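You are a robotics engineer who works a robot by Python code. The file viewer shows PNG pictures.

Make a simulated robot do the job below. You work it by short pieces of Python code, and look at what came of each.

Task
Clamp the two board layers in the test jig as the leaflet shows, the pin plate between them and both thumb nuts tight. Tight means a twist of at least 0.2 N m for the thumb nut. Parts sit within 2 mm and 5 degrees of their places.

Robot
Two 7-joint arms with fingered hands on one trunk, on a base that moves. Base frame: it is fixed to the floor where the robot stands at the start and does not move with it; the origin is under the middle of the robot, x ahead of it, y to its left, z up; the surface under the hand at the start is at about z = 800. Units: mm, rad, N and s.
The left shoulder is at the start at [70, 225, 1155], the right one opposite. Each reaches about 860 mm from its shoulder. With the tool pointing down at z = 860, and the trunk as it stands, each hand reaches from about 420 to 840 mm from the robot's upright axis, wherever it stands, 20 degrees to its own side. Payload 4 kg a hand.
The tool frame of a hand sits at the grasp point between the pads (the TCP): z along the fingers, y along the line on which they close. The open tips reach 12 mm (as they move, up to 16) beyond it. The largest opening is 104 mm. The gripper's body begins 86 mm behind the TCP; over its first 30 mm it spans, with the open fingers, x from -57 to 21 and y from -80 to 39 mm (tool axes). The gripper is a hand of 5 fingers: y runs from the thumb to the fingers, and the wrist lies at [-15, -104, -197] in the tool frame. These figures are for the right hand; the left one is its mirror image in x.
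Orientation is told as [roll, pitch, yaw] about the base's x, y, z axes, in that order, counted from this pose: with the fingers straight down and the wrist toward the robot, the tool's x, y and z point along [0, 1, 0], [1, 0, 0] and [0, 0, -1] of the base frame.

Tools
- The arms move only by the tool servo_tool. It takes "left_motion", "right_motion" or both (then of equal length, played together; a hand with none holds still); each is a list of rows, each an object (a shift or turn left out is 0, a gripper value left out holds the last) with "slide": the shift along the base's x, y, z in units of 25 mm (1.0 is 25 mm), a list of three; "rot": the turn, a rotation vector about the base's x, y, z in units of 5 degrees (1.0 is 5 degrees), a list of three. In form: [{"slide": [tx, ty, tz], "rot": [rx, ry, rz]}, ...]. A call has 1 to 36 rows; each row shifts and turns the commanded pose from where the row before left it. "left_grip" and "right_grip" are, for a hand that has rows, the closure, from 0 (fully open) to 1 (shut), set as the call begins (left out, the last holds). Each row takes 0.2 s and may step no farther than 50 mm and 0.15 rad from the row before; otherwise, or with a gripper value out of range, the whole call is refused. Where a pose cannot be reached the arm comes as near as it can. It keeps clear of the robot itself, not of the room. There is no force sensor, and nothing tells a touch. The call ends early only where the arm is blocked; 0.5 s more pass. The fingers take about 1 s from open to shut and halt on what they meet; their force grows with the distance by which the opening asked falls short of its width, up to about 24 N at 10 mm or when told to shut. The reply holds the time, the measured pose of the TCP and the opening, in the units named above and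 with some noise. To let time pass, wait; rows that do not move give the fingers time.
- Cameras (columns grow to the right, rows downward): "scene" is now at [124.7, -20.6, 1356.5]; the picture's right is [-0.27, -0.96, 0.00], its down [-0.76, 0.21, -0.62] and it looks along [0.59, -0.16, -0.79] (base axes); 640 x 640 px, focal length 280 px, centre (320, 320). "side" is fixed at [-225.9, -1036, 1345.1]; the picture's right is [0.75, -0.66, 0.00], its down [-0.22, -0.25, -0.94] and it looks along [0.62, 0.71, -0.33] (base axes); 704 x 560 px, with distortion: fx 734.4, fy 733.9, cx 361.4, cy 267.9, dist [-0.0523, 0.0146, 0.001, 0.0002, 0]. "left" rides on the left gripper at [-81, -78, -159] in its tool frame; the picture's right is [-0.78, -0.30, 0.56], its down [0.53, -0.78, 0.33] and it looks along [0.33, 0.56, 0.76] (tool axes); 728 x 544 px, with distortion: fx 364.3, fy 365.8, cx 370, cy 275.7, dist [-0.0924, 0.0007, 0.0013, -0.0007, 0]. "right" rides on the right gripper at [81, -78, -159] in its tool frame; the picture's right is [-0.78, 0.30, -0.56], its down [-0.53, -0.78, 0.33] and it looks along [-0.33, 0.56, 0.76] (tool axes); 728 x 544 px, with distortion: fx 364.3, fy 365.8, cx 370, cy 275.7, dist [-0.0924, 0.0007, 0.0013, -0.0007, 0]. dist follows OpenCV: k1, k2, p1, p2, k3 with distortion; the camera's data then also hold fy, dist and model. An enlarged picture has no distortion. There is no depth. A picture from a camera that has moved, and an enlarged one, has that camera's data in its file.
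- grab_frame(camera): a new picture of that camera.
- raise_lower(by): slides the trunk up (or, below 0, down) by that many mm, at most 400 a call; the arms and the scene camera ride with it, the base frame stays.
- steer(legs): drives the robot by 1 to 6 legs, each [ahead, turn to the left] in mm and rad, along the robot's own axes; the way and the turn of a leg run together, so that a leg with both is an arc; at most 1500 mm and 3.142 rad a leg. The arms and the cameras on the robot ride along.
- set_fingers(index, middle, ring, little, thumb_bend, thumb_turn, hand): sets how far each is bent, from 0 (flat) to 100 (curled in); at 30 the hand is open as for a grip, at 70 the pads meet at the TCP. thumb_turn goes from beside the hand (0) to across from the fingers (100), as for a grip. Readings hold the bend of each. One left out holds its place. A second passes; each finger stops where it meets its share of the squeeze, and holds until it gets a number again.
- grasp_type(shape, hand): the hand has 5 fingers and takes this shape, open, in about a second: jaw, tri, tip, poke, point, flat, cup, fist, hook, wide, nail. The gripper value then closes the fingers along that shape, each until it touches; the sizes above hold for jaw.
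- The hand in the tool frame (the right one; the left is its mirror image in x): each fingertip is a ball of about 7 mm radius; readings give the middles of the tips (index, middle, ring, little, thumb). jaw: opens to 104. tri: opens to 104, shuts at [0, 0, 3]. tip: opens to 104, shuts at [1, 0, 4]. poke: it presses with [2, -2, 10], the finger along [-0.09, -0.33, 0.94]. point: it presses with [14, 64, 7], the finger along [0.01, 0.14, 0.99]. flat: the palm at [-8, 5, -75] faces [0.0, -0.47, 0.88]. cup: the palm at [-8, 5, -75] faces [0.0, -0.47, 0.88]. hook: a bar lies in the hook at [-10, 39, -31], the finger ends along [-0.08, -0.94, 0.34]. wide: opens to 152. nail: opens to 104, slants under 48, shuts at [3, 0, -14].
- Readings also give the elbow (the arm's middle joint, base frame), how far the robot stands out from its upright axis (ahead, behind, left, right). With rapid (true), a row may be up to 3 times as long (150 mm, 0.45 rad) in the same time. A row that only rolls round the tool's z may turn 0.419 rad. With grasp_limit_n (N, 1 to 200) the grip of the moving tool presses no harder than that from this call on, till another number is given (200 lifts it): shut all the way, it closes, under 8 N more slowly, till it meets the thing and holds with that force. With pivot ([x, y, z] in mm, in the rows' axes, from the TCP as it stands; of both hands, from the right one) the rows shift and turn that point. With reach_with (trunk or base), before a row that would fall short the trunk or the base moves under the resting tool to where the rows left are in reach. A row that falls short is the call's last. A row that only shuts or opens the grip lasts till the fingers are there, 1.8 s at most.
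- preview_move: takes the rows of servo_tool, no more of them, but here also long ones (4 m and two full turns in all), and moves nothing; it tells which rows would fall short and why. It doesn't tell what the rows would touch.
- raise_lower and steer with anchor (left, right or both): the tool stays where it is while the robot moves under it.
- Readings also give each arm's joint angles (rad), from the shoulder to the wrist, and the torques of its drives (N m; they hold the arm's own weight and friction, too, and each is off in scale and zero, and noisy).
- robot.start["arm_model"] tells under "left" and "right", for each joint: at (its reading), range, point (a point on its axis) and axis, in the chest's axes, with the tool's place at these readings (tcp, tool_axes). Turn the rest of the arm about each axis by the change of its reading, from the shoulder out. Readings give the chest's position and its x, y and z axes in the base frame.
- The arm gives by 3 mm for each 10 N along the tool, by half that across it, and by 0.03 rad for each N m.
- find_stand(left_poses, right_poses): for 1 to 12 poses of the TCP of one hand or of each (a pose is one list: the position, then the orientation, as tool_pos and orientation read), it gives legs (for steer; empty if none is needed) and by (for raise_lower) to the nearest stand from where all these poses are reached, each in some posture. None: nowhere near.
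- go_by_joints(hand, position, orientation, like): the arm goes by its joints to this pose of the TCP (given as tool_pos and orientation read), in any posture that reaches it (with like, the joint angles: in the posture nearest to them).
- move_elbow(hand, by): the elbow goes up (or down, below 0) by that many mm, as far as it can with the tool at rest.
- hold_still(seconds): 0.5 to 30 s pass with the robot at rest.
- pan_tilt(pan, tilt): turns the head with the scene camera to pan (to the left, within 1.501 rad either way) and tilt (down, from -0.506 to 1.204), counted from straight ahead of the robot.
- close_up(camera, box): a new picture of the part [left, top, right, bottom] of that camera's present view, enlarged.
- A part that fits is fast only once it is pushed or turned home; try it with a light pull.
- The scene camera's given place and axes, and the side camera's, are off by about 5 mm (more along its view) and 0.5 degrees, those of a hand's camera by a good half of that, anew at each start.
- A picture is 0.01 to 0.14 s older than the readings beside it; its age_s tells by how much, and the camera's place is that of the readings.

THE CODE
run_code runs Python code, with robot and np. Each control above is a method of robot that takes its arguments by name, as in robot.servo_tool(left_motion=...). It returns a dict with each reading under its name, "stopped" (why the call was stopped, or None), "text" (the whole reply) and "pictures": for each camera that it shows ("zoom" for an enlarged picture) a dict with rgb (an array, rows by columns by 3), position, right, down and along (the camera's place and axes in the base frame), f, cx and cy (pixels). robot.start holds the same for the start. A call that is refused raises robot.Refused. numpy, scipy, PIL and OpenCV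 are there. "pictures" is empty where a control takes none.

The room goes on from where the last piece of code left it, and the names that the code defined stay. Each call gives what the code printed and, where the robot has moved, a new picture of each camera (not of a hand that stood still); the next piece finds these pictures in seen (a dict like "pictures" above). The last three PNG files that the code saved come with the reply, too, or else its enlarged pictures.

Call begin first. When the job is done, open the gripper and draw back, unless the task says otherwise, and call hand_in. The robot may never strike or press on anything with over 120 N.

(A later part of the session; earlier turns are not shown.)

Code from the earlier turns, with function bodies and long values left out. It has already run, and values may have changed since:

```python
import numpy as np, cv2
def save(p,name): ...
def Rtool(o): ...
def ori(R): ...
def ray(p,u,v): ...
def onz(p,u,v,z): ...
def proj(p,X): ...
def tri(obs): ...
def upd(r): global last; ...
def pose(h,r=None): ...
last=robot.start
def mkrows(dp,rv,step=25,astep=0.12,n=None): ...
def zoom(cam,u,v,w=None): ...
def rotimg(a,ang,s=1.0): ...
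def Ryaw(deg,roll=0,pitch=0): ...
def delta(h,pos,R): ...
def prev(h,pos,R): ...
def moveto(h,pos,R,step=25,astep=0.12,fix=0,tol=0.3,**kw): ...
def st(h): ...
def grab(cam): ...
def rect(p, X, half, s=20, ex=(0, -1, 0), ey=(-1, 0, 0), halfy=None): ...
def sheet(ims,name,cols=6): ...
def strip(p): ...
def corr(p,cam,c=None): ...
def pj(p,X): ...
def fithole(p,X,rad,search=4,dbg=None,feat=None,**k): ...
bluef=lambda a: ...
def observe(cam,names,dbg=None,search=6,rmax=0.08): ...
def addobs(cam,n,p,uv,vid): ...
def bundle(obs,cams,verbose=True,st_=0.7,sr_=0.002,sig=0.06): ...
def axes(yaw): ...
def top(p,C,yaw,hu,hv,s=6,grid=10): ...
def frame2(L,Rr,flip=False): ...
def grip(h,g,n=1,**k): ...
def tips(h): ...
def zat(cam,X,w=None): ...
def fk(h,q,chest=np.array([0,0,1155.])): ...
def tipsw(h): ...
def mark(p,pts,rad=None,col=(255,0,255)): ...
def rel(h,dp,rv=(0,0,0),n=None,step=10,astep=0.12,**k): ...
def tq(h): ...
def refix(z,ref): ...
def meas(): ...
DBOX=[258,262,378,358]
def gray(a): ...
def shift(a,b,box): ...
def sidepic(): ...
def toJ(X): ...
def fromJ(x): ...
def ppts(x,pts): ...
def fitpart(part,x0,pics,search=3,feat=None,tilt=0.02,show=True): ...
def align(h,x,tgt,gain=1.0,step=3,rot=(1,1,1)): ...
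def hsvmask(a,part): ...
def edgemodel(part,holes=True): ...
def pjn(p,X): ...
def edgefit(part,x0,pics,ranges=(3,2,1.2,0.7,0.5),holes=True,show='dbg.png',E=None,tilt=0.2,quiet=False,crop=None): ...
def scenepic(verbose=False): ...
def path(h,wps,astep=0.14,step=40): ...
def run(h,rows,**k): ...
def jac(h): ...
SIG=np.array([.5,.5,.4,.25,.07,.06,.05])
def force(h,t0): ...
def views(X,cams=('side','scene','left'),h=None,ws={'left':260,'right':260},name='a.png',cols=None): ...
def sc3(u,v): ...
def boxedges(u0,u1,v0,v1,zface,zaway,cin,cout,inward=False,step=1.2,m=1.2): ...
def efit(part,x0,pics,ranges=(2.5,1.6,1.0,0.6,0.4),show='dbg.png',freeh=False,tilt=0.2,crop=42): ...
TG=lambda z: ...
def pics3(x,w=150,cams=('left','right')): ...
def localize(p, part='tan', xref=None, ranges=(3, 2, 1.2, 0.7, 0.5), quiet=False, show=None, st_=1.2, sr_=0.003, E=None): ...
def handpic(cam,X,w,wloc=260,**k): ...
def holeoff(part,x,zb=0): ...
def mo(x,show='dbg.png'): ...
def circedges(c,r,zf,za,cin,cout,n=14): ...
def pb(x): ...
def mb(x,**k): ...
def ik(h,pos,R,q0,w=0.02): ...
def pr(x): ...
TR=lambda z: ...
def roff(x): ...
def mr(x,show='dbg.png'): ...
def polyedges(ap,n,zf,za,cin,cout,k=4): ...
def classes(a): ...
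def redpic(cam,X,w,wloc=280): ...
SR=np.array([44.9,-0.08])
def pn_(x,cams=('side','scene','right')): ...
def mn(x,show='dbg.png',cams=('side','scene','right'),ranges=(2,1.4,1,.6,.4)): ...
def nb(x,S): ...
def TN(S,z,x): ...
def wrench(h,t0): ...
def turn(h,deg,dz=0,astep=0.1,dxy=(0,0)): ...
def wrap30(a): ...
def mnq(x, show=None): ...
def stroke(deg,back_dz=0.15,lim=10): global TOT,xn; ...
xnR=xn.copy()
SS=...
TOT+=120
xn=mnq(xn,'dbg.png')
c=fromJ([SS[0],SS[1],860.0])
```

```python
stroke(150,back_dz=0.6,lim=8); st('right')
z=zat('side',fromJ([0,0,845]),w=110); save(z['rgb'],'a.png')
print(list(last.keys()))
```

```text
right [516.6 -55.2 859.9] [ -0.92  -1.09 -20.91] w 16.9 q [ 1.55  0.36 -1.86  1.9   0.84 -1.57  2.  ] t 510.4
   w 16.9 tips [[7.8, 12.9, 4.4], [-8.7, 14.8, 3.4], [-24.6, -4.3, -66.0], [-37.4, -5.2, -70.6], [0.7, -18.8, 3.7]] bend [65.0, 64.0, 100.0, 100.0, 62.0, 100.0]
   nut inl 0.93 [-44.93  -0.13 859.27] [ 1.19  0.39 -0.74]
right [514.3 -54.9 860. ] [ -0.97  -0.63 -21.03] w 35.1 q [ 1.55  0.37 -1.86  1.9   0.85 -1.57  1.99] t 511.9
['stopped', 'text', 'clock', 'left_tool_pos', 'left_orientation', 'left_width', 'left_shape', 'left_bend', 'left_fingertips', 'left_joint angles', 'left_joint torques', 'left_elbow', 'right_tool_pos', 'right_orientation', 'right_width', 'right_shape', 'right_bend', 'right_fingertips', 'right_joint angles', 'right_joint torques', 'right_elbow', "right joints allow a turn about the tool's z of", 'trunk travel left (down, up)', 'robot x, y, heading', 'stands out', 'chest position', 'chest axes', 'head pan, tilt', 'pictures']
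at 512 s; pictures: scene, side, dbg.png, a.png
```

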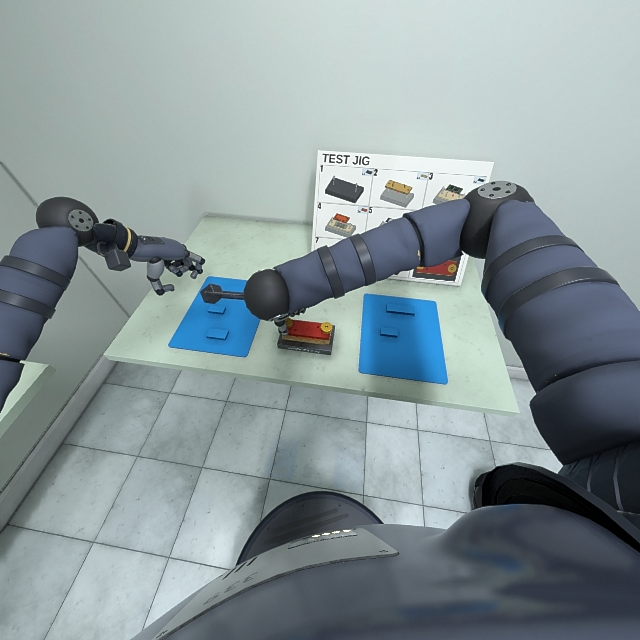

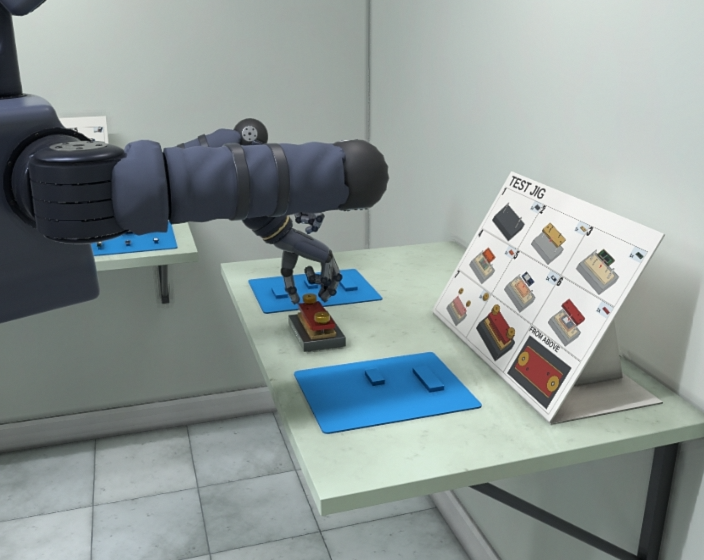

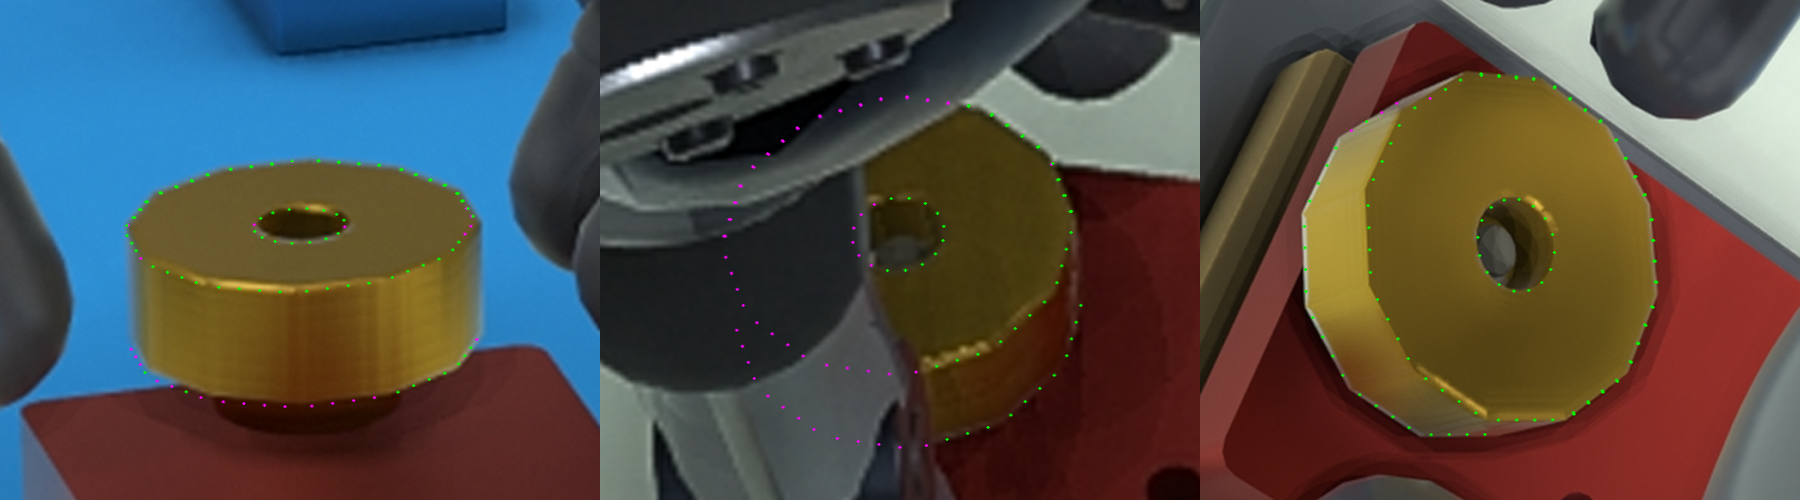

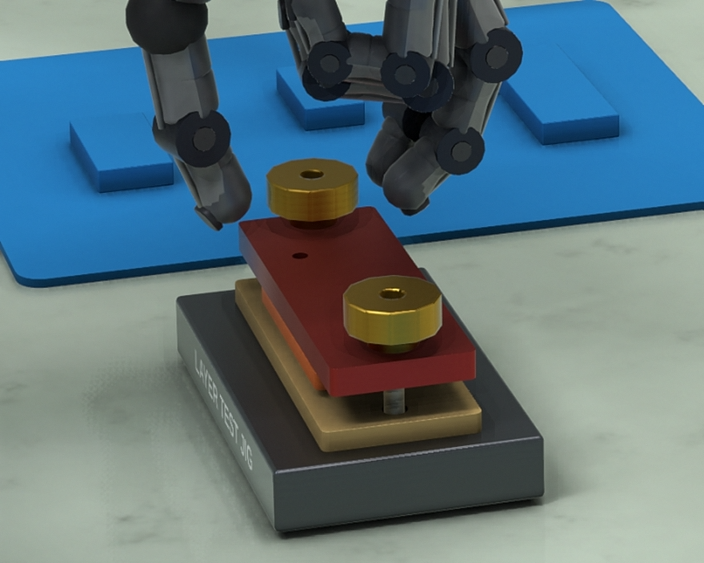

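```python
import io,contextlib
print(SIG, DBOX)
SREF=sidepic(); save(SREF['rgb'],'a.png')
def avg(h,n=3):
    T=[];O=[];P=[]
    for i in range(n):
        upd(robot.hold_still(seconds=0.5)); T.append(tq(h)); O.append(np.degrees(last[h+'_orientation'])); P.append(last[h+'_tool_pos'])
    return np.array(T),np.array(O),np.array(P)
T,O,P=avg('right',6)
np.set_printoptions(precision=3,suppress=True,linewidth=160)
print(T.mean(0),T.std(0),O.mean(0),O.std(0),P.mean(0),P.std(0))
print(jac('right'))
```

```text
[0.5  0.5  0.4  0.25 0.07 0.06 0.05] [258, 262, 378, 358]
[16.028 -0.388  9.013  0.305 -0.652 -0.305  0.107] [0.135 0.101 0.193 0.229 0.023 0.026 0.015] [ -0.974  -0.63  -21.028] [0. 0. 0.] [514.4 -54.8 860.1] [0. 0. 0.]
[[ 0.292  0.169  0.107 -0.333 -0.196 -0.011  0.024]
 [ 0.    -0.45   0.266  0.158 -0.023  0.219  0.029]
 [ 0.446 -0.002  0.318 -0.004 -0.101 -0.036  0.009]
 [ 0.    -0.014  0.933  0.115  0.024  0.824  0.566]
 [-1.    -0.    -0.36   0.265  0.963  0.134 -0.232]
 [ 0.    -1.    -0.013  0.957 -0.27   0.551 -0.791]]
at 515 s; pictures: scene, side, a.png
```

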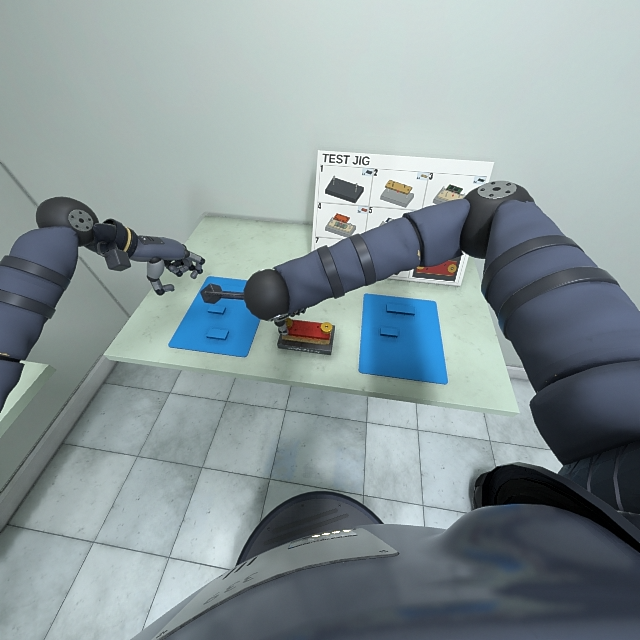

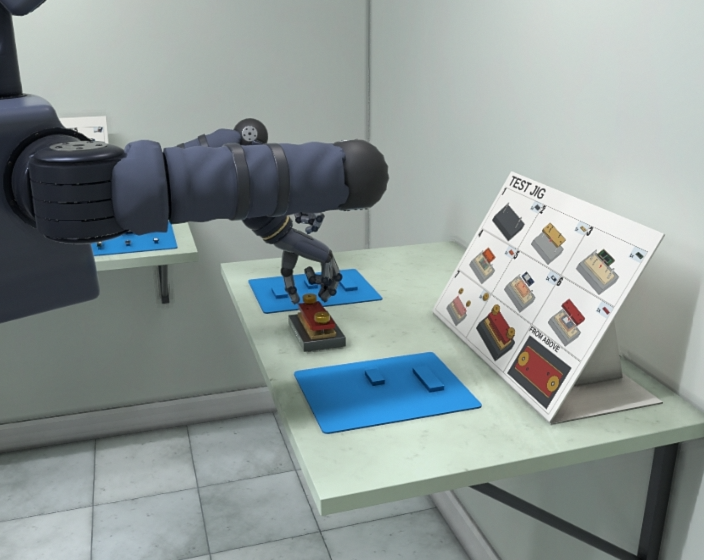

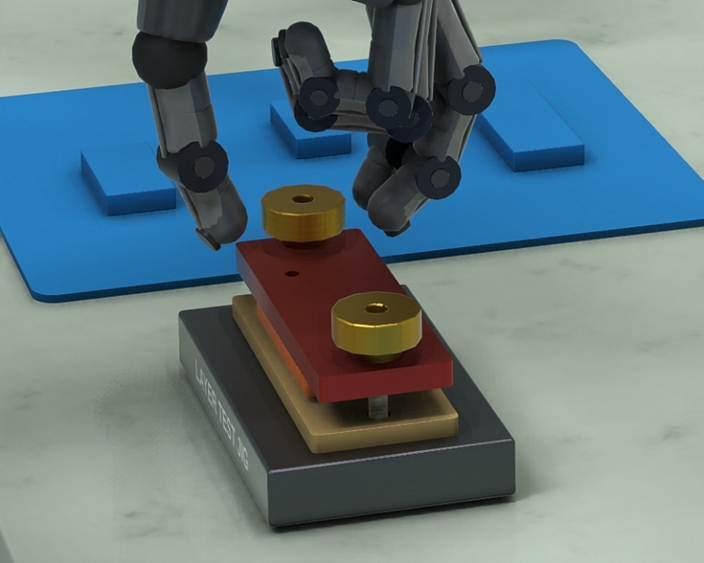

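```python
NS=np.array([.15,.15,.15,.15,.025,.025,.018])
def w6(h,d,n=4):
    J=jac(h); s=NS*np.sqrt(2/n)+np.array([.03,.03,.03,.03,.005,.005,.005])
    A=np.vstack([J.T/s[:,None],np.diag([1/20,1/20,1/20,1/.15,1/.15,1/2.0])])
    x=np.linalg.lstsq(A,np.r_[d/s,np.zeros(6)],rcond=None)[0]
    return x,np.sqrt(np.diag(np.linalg.inv(A.T@A)))   # wrench that the hand puts on the nut
def jigshift():
    z=sidepic(); a=shift(SREF['rgb'],z['rgb'],(440,440,535,515)); b=shift(SREF['rgb'],z['rgb'],(170,345,235,440))
    return np.r_[a[0],b[0]]
def nutang(x,guess,show=None,cams=('side','right')):
    pp=pn_(x,cams); best=None
    for a in (0,8,-8,15):
        x0=x.copy();x0[3:5]=0;x0[5]=wrap30(np.radians(guess+a)); s=io.StringIO()
        with contextlib.redirect_stdout(s): y=efit('nut',x0,pp,ranges=(1.2,.8,.5,.4,.3),crop=22,show=None,tilt=0.02)
        sc=float(s.getvalue().split('inl ')[1][:4])
        if best is None or sc>best[0]+0.01: best=(sc,y)
    y=best[1]; y[5]=wrap30(y[5])
    if show:
        with contextlib.redirect_stdout(io.StringIO()): efit('nut',y.copy(),pp,ranges=(.3,),crop=22,show=show,tilt=0.02)
    return y,best[0]
def steps(n,d,stop=0.4,show='dbg.png'):
    global xn,TOT
    xn,sc=nutang(xn,np.degrees(xn[5])); print('  start',np.degrees(xn[5]).round(1),xn[:3],sc)
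    for i in range(n):
        a0=np.degrees(xn[5])
        turn('right',-d,-d/360); upd(robot.hold_still(seconds=0.5))
        xn,sc=nutang(xn,a0-d,show)
        da=-(((np.degrees(xn[5])-a0)+d/2+15)%30-15-d/2); TOT+=da
        js=jigshift()
        print(f'  yaw {np.degrees(last["right_orientation"][2]):6.1f} nut turned {da:5.1f} z {xn[2]:.2f} inl {sc} tq567 {tq("right")[4:]} jig {js.round(1)} w {last["right_width"]}')
        if da<stop*d or np.abs(js).max()>3: break
def release(h='right',n=4):
    T1,O1,P1=avg(h,n); tips(h); grip(h,0.66); T0,O0,P0=avg(h,n)
    w,s=w6(h,T1.mean(0)-T0.mean(0),n); print('  wrench',w,'+-',s); print('  dtq',T1.mean(0)-T0.mean(0),'dori',O1.mean(0)-O0.mean(0),'dpos',P1.mean(0)-P0.mean(0)); return w
turn('right',75,0.2,astep=0.14); st('right')
grip('right',1.0,grasp_limit_n=6); upd(robot.hold_still(seconds=0.5))
steps(5,15)
release()
xn=mnq(xn,'dbg.png')
```

```text
right [514.6 -54.4 860.2] [-1.031 -0.573 54.087] w 35.1 q [ 1.768  0.607 -2.136  1.873  1.215 -0.489  0.548] t 517.4
  start -3.1 [-45.253   0.189 859.064] 0.94
  yaw   38.8 nut turned   9.4 z 859.22 inl 0.97 tq567 [-0.36  0.52  0.19] jig [ 0.  0. -0. -0.] w 19.6
  yaw   23.9 nut turned  16.0 z 859.07 inl 0.94 tq567 [-0.37  0.41  0.22] jig [0. 0. 0. 0.] w 19.3
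  yaw    9.4 nut turned  13.6 z 859.12 inl 0.93 tq567 [-0.73  0.06  0.11] jig [ 0.  0. -0. -0.] w 18.4
  yaw   -5.9 nut turned  13.9 z 859.25 inl 0.94 tq567 [-0.42 -0.32  0.08] jig [ 0.  0. -0. -0.] w 18.3
  yaw  -21.2 nut turned  11.3 z 859.26 inl 0.94 tq567 [-0.75 -0.12  0.09] jig [ 0.  0. -0.  0.] w 18.4
   w 18.4 tips [[8.4, 15.8, 3.9], [-7.9, 15.4, 3.5], [-25.4, -4.0, -65.3], [-37.7, -4.8, -71.2], [0.1, -18.4, 3.0]] bend [63.0, 64.0, 100.0, 100.0, 63.0, 100.0]
  wrench [0.666 0.763 0.078 0.06  0.004 0.029] +- [0.396 0.401 0.318 0.083 0.076 0.052]
  dtq [ 0.102 -0.203  0.497 -0.04  -0.16   0.223  0.047] dori [0. 0. 0.] dpos [-1.625 -0.725 -0.925]
   nut inl 0.92 [-44.862  -0.117 859.11 ] [ 1.159  0.54  -7.899]
at 533 s; pictures: scene, side, dbg.png
```

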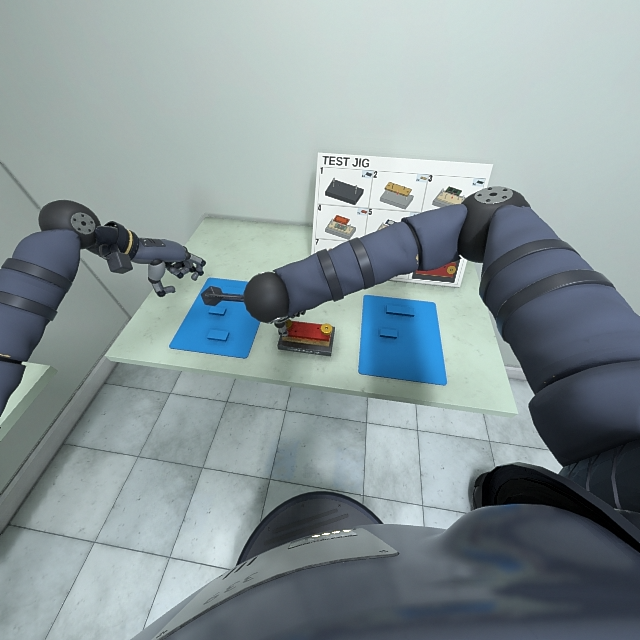

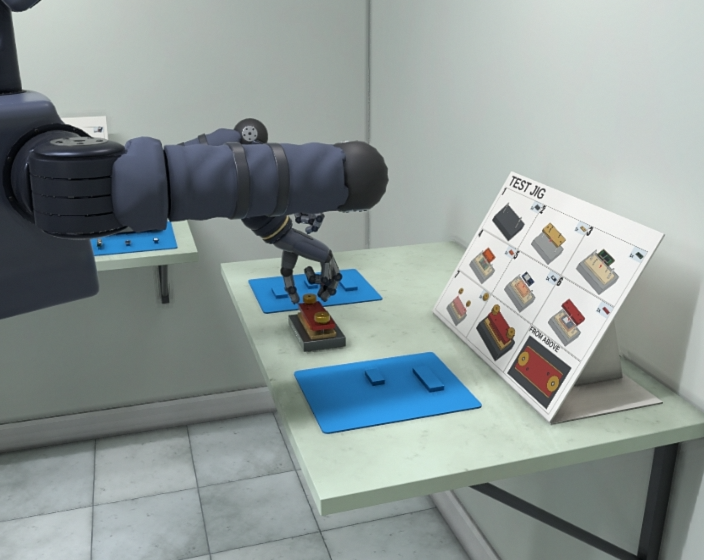

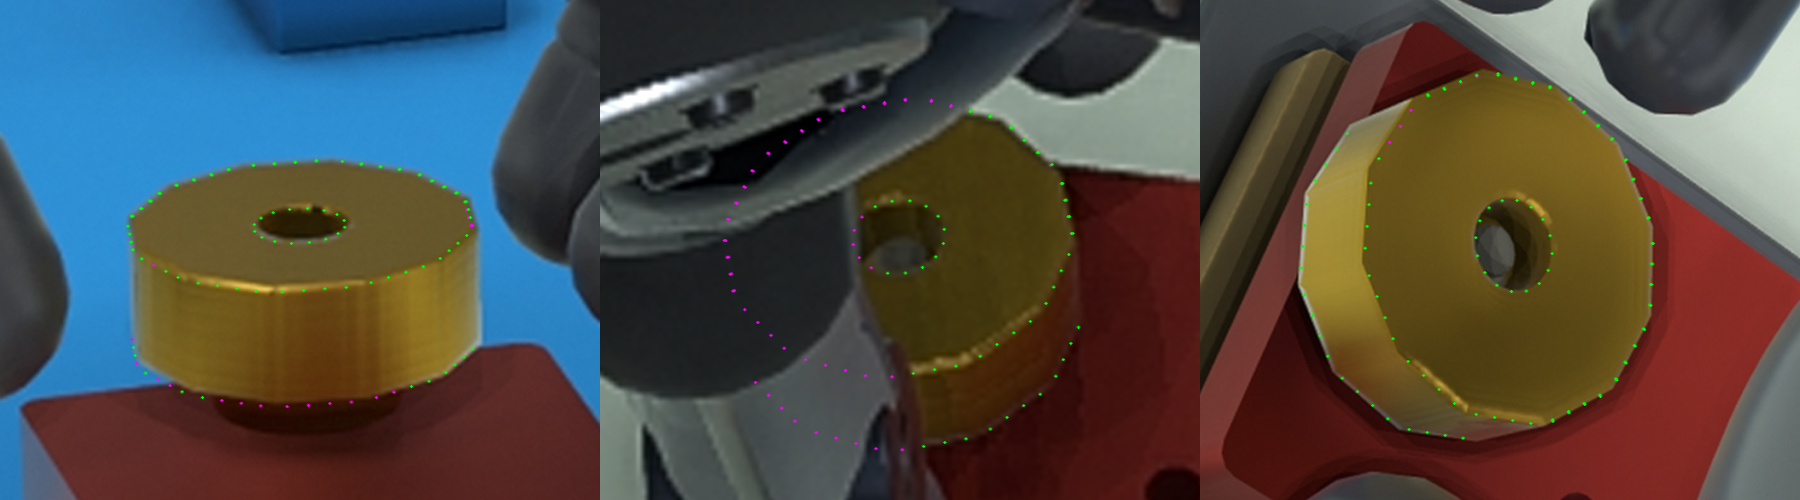

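```python
xnL=xn.copy(); TOTL=TOT
def goto_nut(S,yaw,z=860.0):
    p=np.array(last['right_tool_pos'],float); y0=np.degrees(last['right_orientation'][2])
    rel('right',[0,0,32])
    c=fromJ([S[0],S[1],z])
    path('right',[(c+[0,0,32],yaw)],15)
    moveto('right',c+[0,0,20],Ryaw(yaw),step=8)
    st('right')
    return c
c=goto_nut(SR,115)
ps=views(fromJ([SR[0],SR[1],855]),cams=('side','scene','right'),h='right')
```

```text
right [ 479.8 -137.5  881.4] [ -0.172   0.229 115.05 ] w 35.1 q [ 1.553  0.763 -1.785  1.611  2.196 -1.141 -1.375] t 538.1
at 538 s; pictures: scene, right, side, a.png
```

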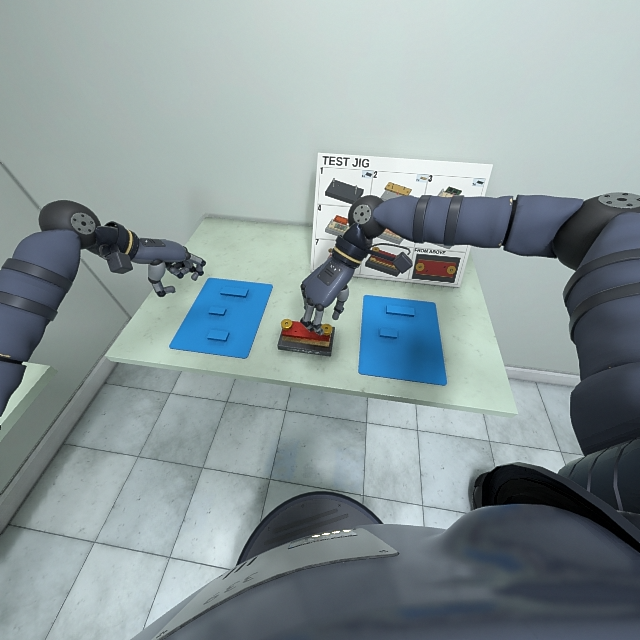

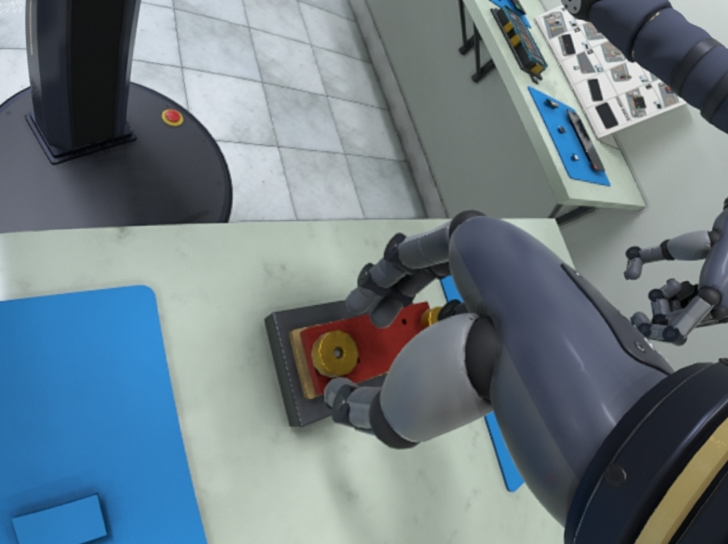

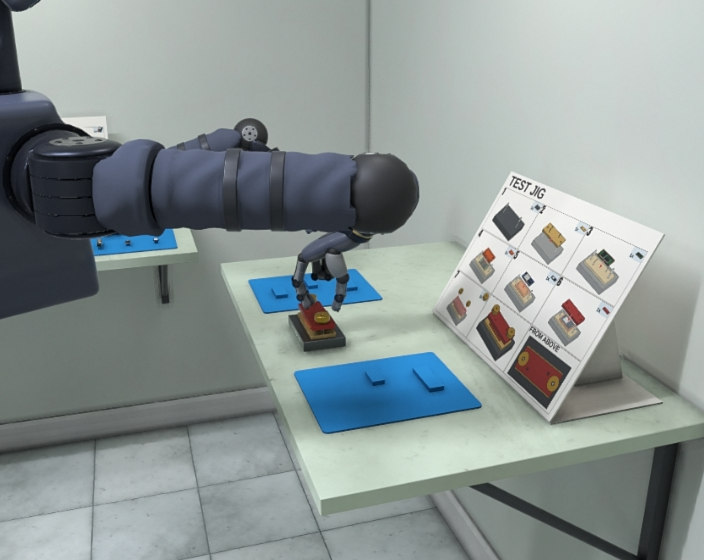

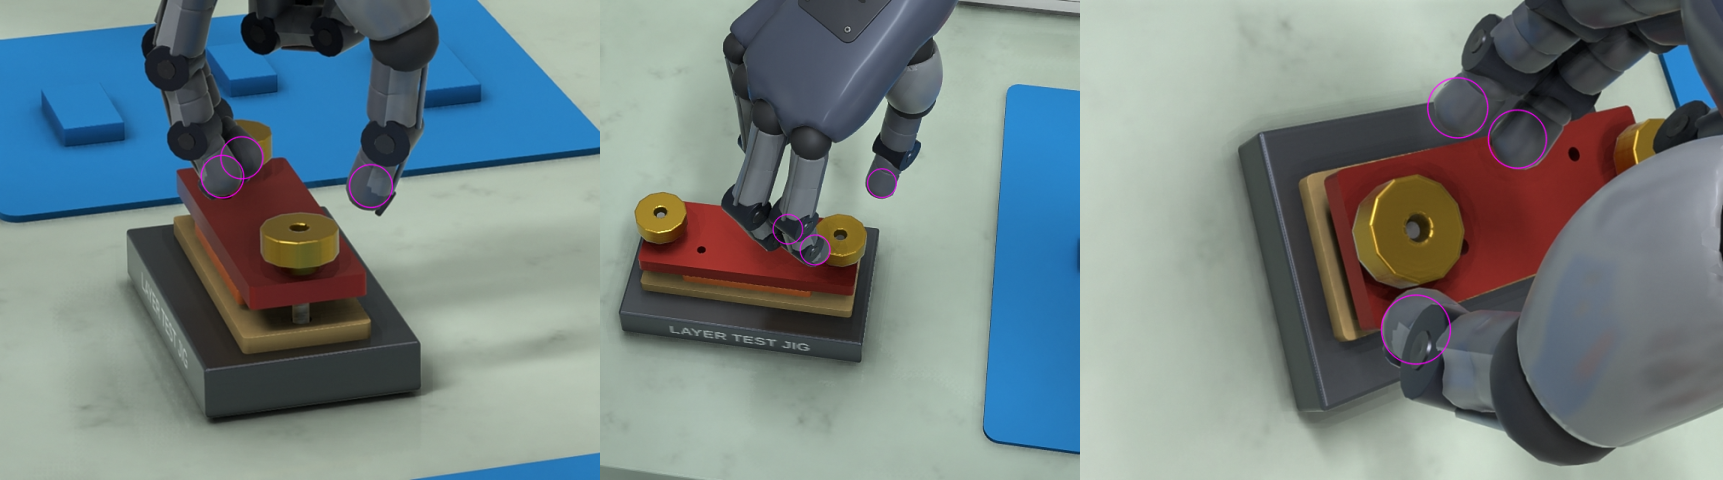

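```python
def goto_nut(S,yaw,z=860.0):
    rel('right',[0,0,30])
    c=fromJ([S[0],S[1],z])
    moveto('right',c+[0,0,30],Ryaw(yaw),step=15,astep=0.14)
    moveto('right',c,Ryaw(yaw),step=8)
    st('right'); return c
moveto('right',c,Ryaw(115),step=7); st('right')
SS=SR; xn=xnR.copy(); TOT=0
grip('right',1.0,grasp_limit_n=6); upd(robot.hold_still(seconds=0.5))
steps(9,15)
release()
xn=mnq(xn,'dbg.png')
```

```text
right [ 477.1 -136.9  859.5] [  0.229  -0.115 115.05 ] w 35.1 q [ 1.508  0.756 -1.787  1.593  2.18  -1.121 -1.396] t 539.5
  start -2.5 [ 44.734  -0.119 859.301] 0.95
  yaw  100.4 nut turned  20.7 z 859.53 inl 0.94 tq567 [0.13 0.62 0.02] jig [-0.1  0.   0.  -0.1] w 16.3
  yaw   85.1 nut turned   7.7 z 859.47 inl 0.98 tq567 [-0.06  0.76  0.05] jig [-0.1  0.1  0.  -0.1] w 16.4
  yaw   70.1 nut turned  14.8 z 859.45 inl 0.99 tq567 [-0.32  0.55  0.07] jig [-0.   0.3  0.  -0.1] w 16.4
  yaw   55.3 nut turned  14.0 z 859.19 inl 0.96 tq567 [-0.43  0.26  0.05] jig [ 0.   0.1  0.  -0.1] w 16.5
  yaw   40.1 nut turned  15.3 z 858.95 inl 0.96 tq567 [-0.56 -0.02  0.07] jig [ 0.   0.1  0.  -0.1] w 15.6
  yaw   25.0 nut turned  13.1 z 858.94 inl 0.97 tq567 [-0.68 -0.68 -0.06] jig [-0.   0.2  0.1 -0.1] w 15.6
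  yaw   10.1 nut turned  15.1 z 858.99 inl 0.94 tq567 [-0.74 -0.82  0.  ] jig [-0.   0.3  0.  -0.2] w 15.5
  yaw   -4.9 nut turned  16.7 z 858.98 inl 0.98 tq567 [-0.66 -0.91  0.01] jig [ 0.   0.3  0.  -0.1] w 17.6
  yaw  -20.1 nut turned  14.3 z 859.04 inl 0.96 tq567 [-0.27 -1.29 -0.03] jig [ 0.   0.3  0.1 -0.1] w 16.6
   w 16.6 tips [[8.8, 14.0, 4.3], [-9.2, 16.4, 4.2], [-24.9, -3.8, -65.1], [-36.9, -5.3, -70.8], [1.3, -17.6, 3.4]] bend [65.0, 63.0, 100.0, 100.0, 63.0, 100.0]
  wrench [-1.735 -6.388 -0.631  0.254 -0.044  0.116] +- [0.402 0.398 0.347 0.082 0.078 0.05 ]
  dtq [-0.652  2.775 -1.597 -0.647  0.382 -1.125 -0.167] dori [ 0.401 -0.229 -0.057] dpos [ 1.65  0.65 -2.1 ]
   nut inl 0.92 [ 44.859  -0.311 859.068] [  0.524  -0.087 -14.445]
at 560 s; pictures: scene, right, side, dbg.png
```

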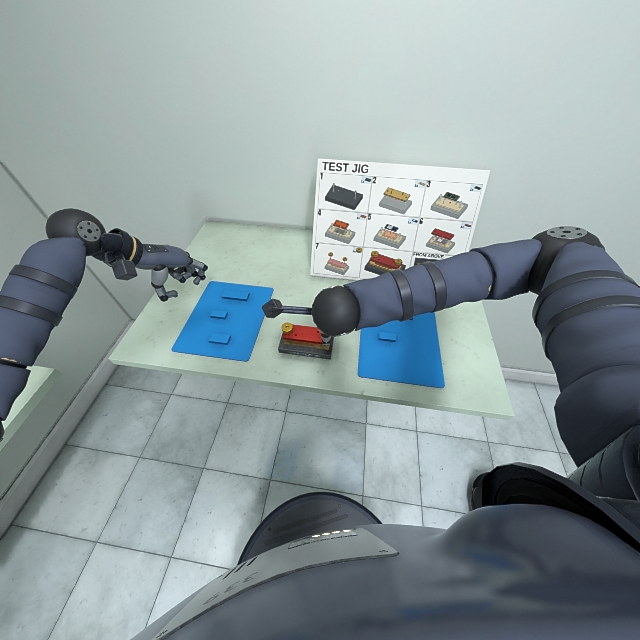

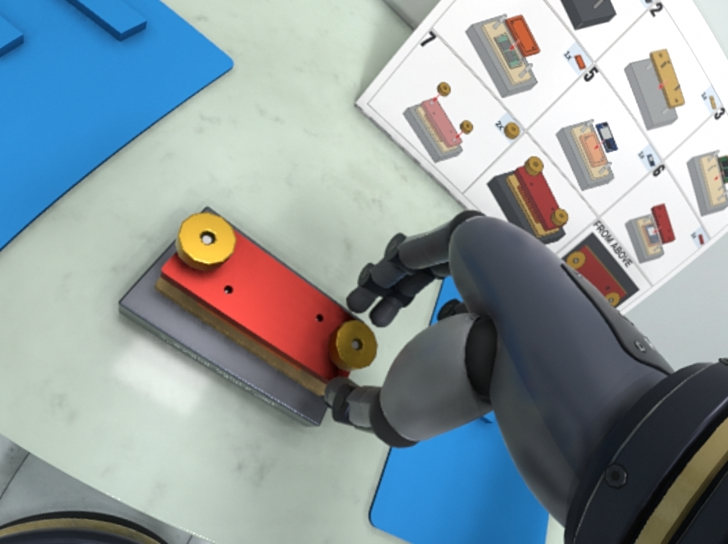

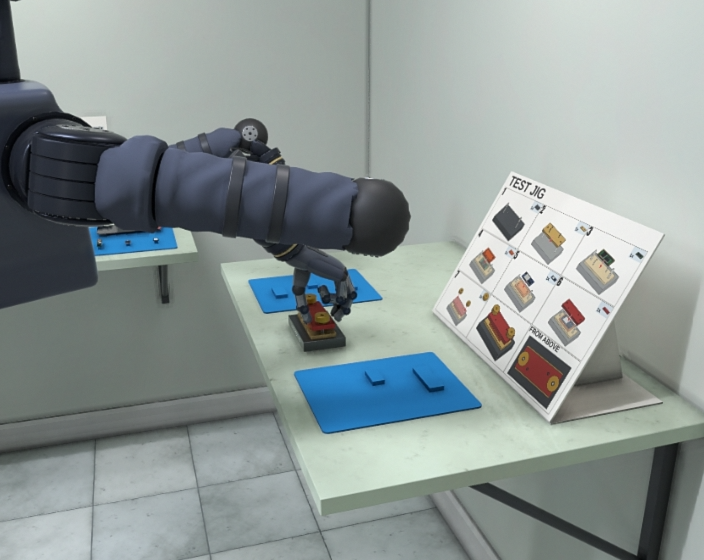

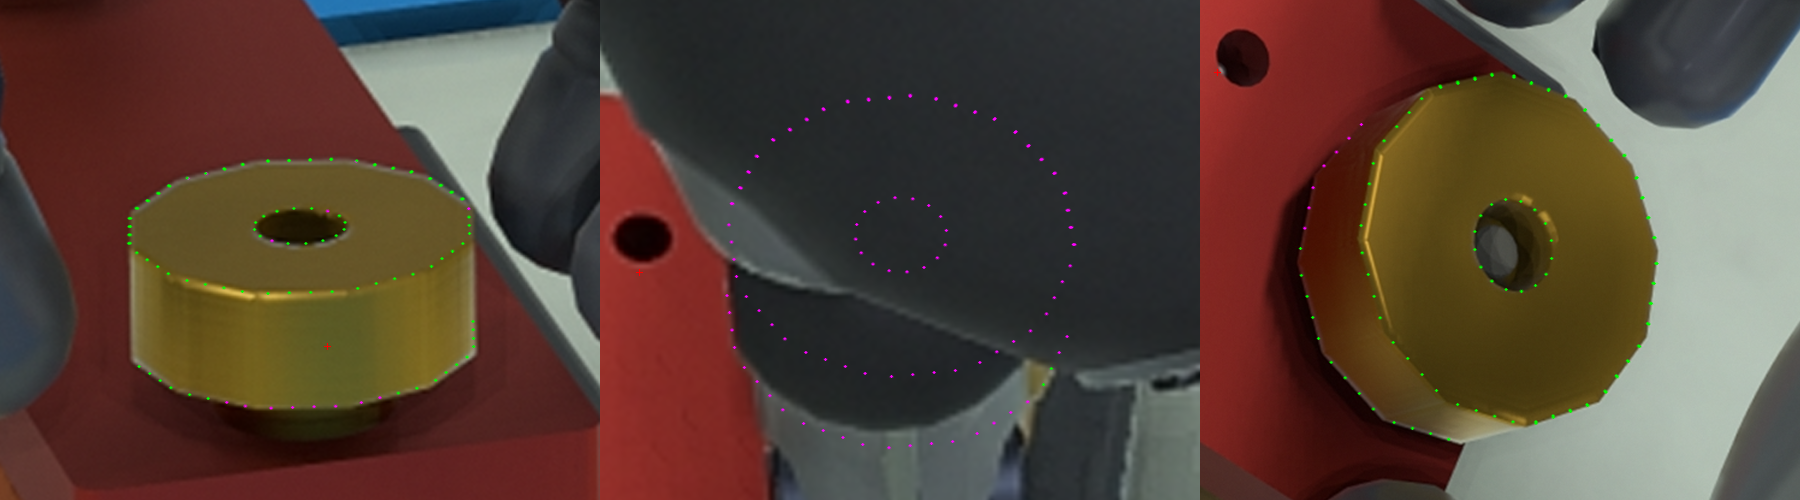

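```python
st('right'); print(c)
moveto('right',c+[0,0.5,0],Ryaw(70),step=5,astep=0.14); st('right')
grip('right',1.0,grasp_limit_n=6); upd(robot.hold_still(seconds=0.5))
steps(6,15)
st('right')
release(); st('right')
xn=mnq(xn,'dbg.png'); print(TOT)
```

```text
right [ 477.9 -137.7  861.1] [  0.057  -0.286 -19.996] w 34.0 q [ 1.372  0.688 -1.751  2.143  0.648 -1.595  1.89 ] t 560.4
[ 478.938 -138.133  860.   ]
right [ 480.1 -137.2  859.4] [ 0.115  0.286 70.015] w 33.7 q [ 1.686  0.888 -2.075  1.908  1.744 -0.539 -0.377] t 563.8
  start 14.5 [ 45.381   0.426 859.398] 0.96
  yaw   55.2 nut turned   5.3 z 859.38 inl 0.94 tq567 [-0.15  0.45  0.06] jig [ 0.1  0.1  0.1 -0.1] w 16.6
right [ 478.3 -137.5  857.8] [-0.057  0.229 55.176] w 16.6 q [ 1.717  0.892 -2.133  2.     1.286 -0.496  0.271] t 567.5
   w 17.5 tips [[8.8, 14.8, 4.5], [-8.8, 16.2, 4.3], [-25.6, -3.8, -66.2], [-37.0, -4.6, -70.4], [-0.3, -18.1, 3.3]] bend [64.0, 63.0, 100.0, 100.0, 63.0, 100.0]
  wrench [ 1.574 -0.233 -3.442  0.122 -0.012 -0.038] +- [0.462 0.365 0.362 0.071 0.096 0.062]
  dtq [-0.865  0.26  -0.975 -0.83  -0.145 -0.19  -0.007] dori [-0.086  0.     0.014] dpos [0.5   0.375 1.45 ]
right [ 477.8 -137.9  856.3] [ 0.057  0.229 55.176] w 35.2 q [ 1.716  0.892 -2.133  1.998  1.288 -0.496  0.269] t 573.1
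   nut inl 0.89 [ 45.172   0.278 859.203] [1.578 0.453 1.566]
136.84831353801243
at 573 s; pictures: scene, right, side, dbg.png
```

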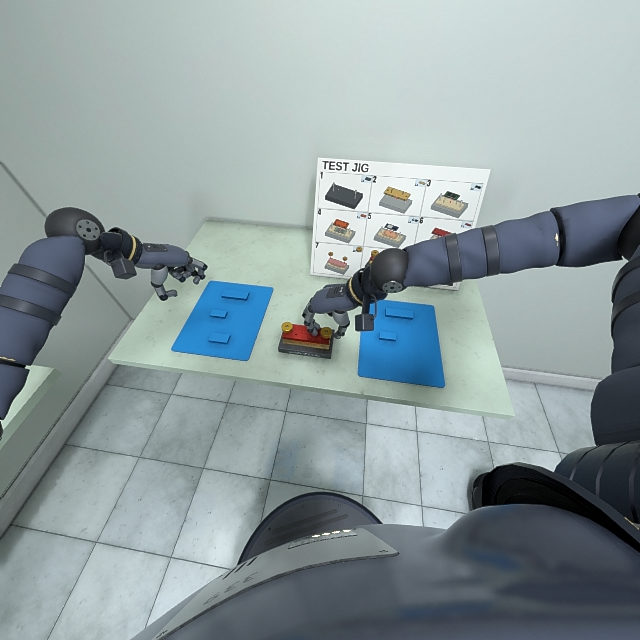

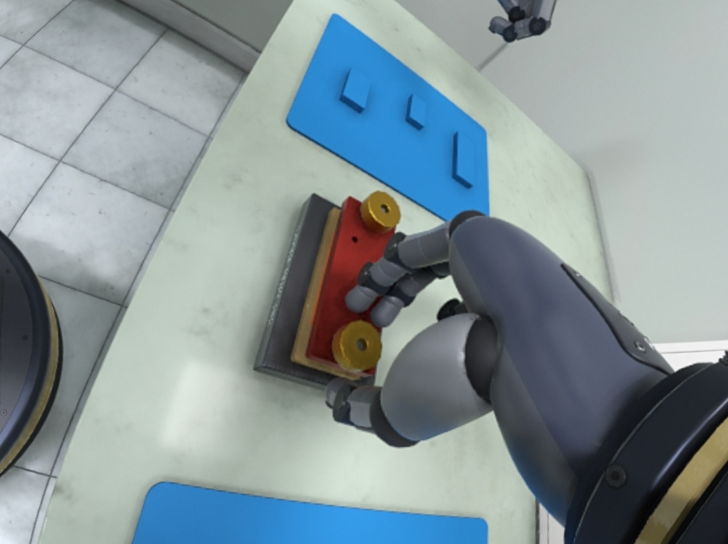

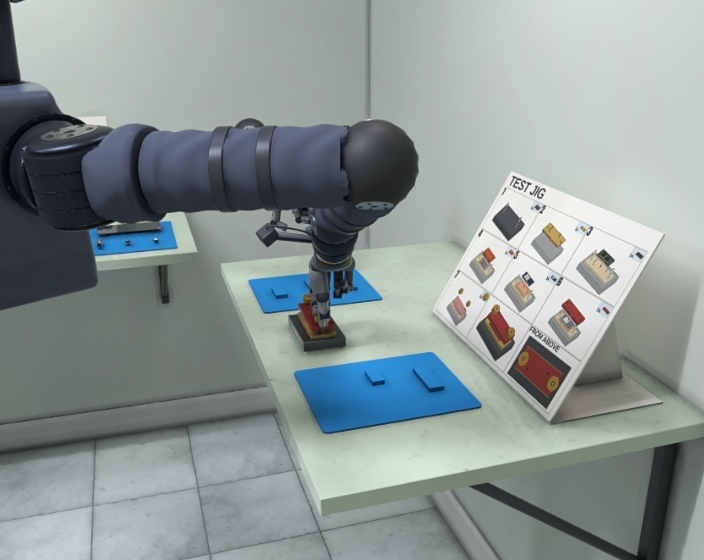

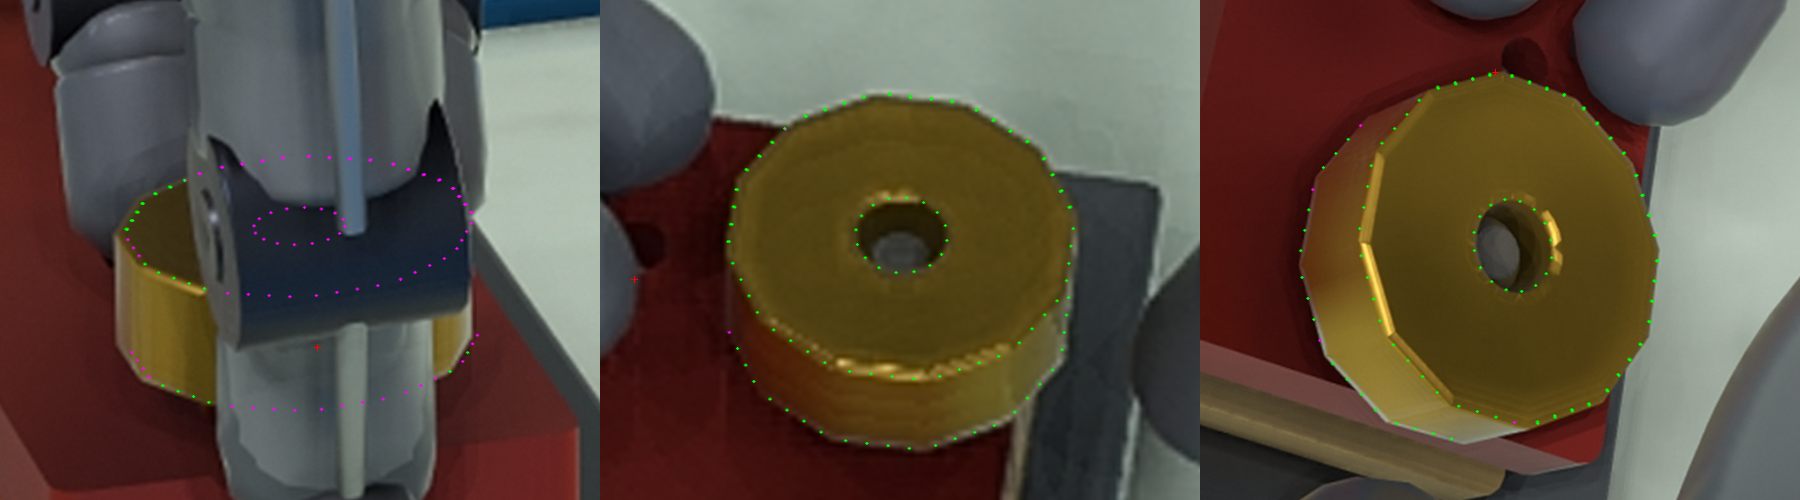

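```python
rel('right',[0,0,3.5]); st('right')
from scipy.ndimage import map_coordinates, gaussian_filter
def ang12(p,x,dbg=None):
    th=np.radians(np.arange(0,360,1.0)); rr=np.arange(10.5,15.0,0.04)
    c0=np.array(x[:3],float)
    im=gaussian_filter(p['rgb'].astype(float),(1,1,0))
    U=c0[0]+rr[None]*np.cos(th)[:,None]; V=c0[1]+rr[None]*np.sin(th)[:,None]
    X=np.stack([U,V,np.full_like(U,c0[2])],-1).reshape(-1,3)
    cj,sj=np.cos(JYr),np.sin(JYr)
    B=fromJ([0,0,0])+X[:,[0]]*(fromJ([1,0,0])-fromJ([0,0,0]))+X[:,[1]]*(fromJ([0,1,0])-fromJ([0,0,0]))+X[:,[2]]*np.array([0,0,1.])
    d=B-np.array(p['position']); zc=d@np.array(p['along'])
    uu=p['cx']+p['f']*(d@np.array(p['right']))/zc; vv=p['cy']+p['f']*(d@np.array(p['down']))/zc
    Pm=np.stack([map_coordinates(im[...,k],[vv,uu],order=1).reshape(U.shape) for k in range(3)],-1)
    G=np.linalg.norm(np.gradient(Pm,axis=1),axis=-1); G=gaussian_filter(G,(0.7,1.0))
    G=G/(G.max(1,keepdims=True)+0.7)
    def score(q):
        a,du,dv,r0=q
        r=r0/np.cos(((th-a+np.pi/12)%(np.pi/6))-np.pi/12)+du*np.cos(th)+dv*np.sin(th)
        return map_coordinates(G,[np.arange(360),(r-rr[0])/0.04],order=1).mean()
    from scipy.optimize import minimize
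    c=[(score([np.radians(a),du,dv,12.45]),a,du,dv) for a in range(-15,15,5) for du in np.arange(-1.2,1.21,.2) for dv in np.arange(-1.2,1.21,.2)]
    c.sort(reverse=True); best=None
    for s,a,du,dv in c[:4]:
        q0=np.array([np.radians(a),du,dv,12.45]); r=minimize(lambda q:-score(q),q0,method='Nelder-Mead',options=dict(initial_simplex=q0+np.vstack([np.zeros(4),np.diag([.04,.1,.1,.08])]),xatol=2e-3,fatol=1e-4))
        if best is None or r.fun<best.fun: best=r
    if dbg: save(cv2.resize(Pm.transpose(1,0,2).astype('uint8'),None,fx=4,fy=3),dbg)
    return np.degrees(wrap30(best.x[0])),best.x[1:],-best.fun
JYr=np.radians(-23.83)
def rang(x,cam='right',dbg=None):
    return ang12(redpic(cam,fromJ(x[:3]),121),x,dbg)
x0=np.array([SR[0],SR[1],859.03])
for i in range(2): print(rang(x0,'right','a.png'))
print(rang(x0,'scene'))
```

```text
right [ 480.  -138.1  859.9] [ 0.057  0.229 55.176] w 35.2 q [ 1.724  0.895 -2.131  2.002  1.3   -0.503  0.262] t 573.6
(np.float64(0.7300610353660524), array([ 0.261,  0.626, 12.595]), np.float64(0.7383506100221646))
(np.float64(0.7367261833298987), array([ 0.249,  0.622, 12.596]), np.float64(0.7379180639362697))
(np.float64(1.4793036664299413), array([ 0.141,  0.59 , 12.662]), np.float64(0.7006929686169451))
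at 574 s; pictures: scene, right, side, a.png
```

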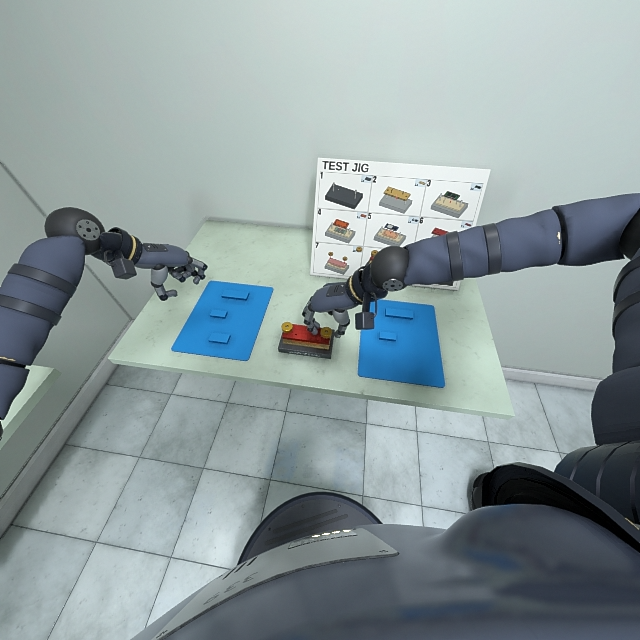

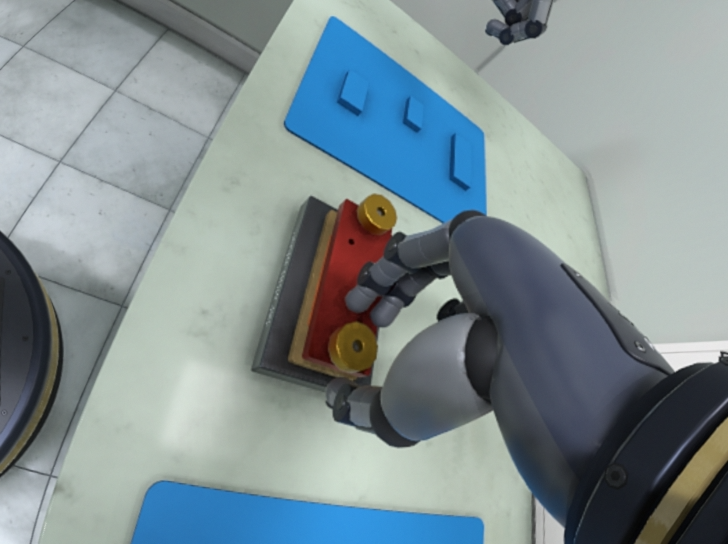

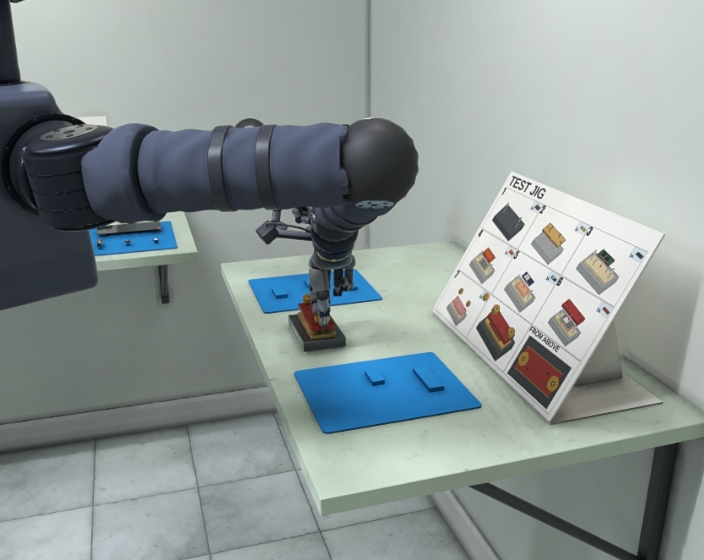

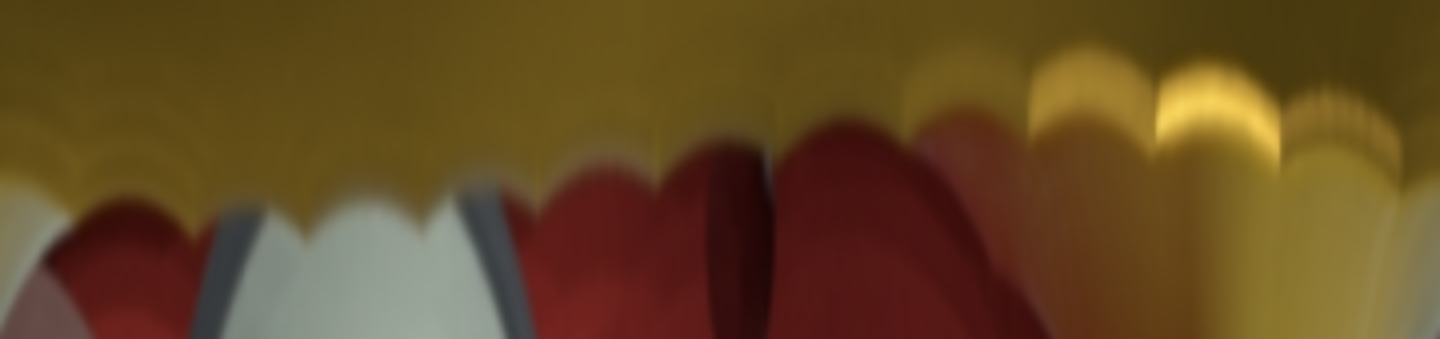

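```python
def steps(n,d,stop=0.4,dz=0):
    global TOT,ANG
    x0=np.array([SS[0],SS[1],ZN]); ANG,o,sc=rang(x0); print(f'  start {ANG:.1f} off {o} sc {sc:.2f}')
    for i in range(n):
        a0=ANG
        turn('right',-d,dz); upd(robot.hold_still(seconds=0.5))
        ANG,o,sc=rang(x0)
        da=-((ANG-a0+d/2+15)%30-15-d/2); TOT+=da
        js=jigshift()
        print(f'  yaw {np.degrees(last["right_orientation"][2]):6.1f} z {last["right_tool_pos"][2]} nut {ANG:5.1f} turned {da:5.1f} sc {sc:.2f} tq567 {tq("right")[4:]} jig {js.round(1)} w {last["right_width"]}')
        if da<stop*d or np.abs(js).max()>3: break
ZN=859.0
grip('right',1.0,grasp_limit_n=6); upd(robot.hold_still(seconds=0.5))
steps(5,15)
st('right')
release(); st('right')
xn=mnq(xn,'dbg.png'); print(TOT)
```

```text
start 1.2 off [ 0.234  0.644 12.587] sc 0.61
  yaw   40.0 z 861.1 nut  -9.8 turned  11.0 sc 0.58 tq567 [-0.71  0.78  0.12] jig [ 0.1  0.1  0.1 -0.2] w 17.1
  yaw   25.0 z 861.1 nut   6.6 turned  13.7 sc 0.58 tq567 [-1.02  0.21  0.12] jig [ 0.1  0.2  0.1 -0.1] w 17.2
  yaw   10.1 z 861.6 nut  -5.6 turned  12.2 sc 0.59 tq567 [-0.94  0.24  0.15] jig [ 0.8  0.1  0.1 -0.9] w 18.4
  yaw   -4.8 z 861.6 nut  10.6 turned  13.7 sc 0.59 tq567 [-1.08 -0.03  0.18] jig [ 0.9  0.1  0.1 -0.9] w 18.4
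  yaw  -20.0 z 861.5 nut  -3.5 turned  14.1 sc 0.53 tq567 [-1.14  0.05  0.19] jig [ 0.9  0.1  0.1 -0.8] w 17.5
right [ 479.9 -137.9  861.5] [ -0.229   0.229 -19.996] w 17.5 q [ 1.454  0.672 -1.819  2.136  0.703 -1.562  1.923] t 582.9
   w 17.5 tips [[9.1, 15.0, 4.7], [-8.9, 15.7, 2.8], [-25.0, -3.9, -66.4], [-37.2, -6.1, -70.1], [0.4, -17.1, 3.1]] bend [63.0, 64.0, 100.0, 100.0, 64.0, 100.0]
  wrench [ 3.42   1.528 -1.006  0.002  0.112 -0.066] +- [0.402 0.398 0.347 0.083 0.078 0.049]
  dtq [ 0.543 -0.308  0.622 -0.898 -0.46   0.33   0.145] dori [-0.115  0.    -0.115] dpos [-0.2   -0.575  0.7  ]
right [ 480.1 -137.3  860.8] [ -0.115   0.229 -19.882] w 35.0 q [ 1.454  0.672 -1.819  2.135  0.705 -1.56   1.92 ] t 588.5
   nut inl 0.85 [ 44.919   0.636 858.766] [ 0.714 -0.357 -4.002]
201.53332923290873
at 588 s; pictures: scene, right, side, dbg.png
```

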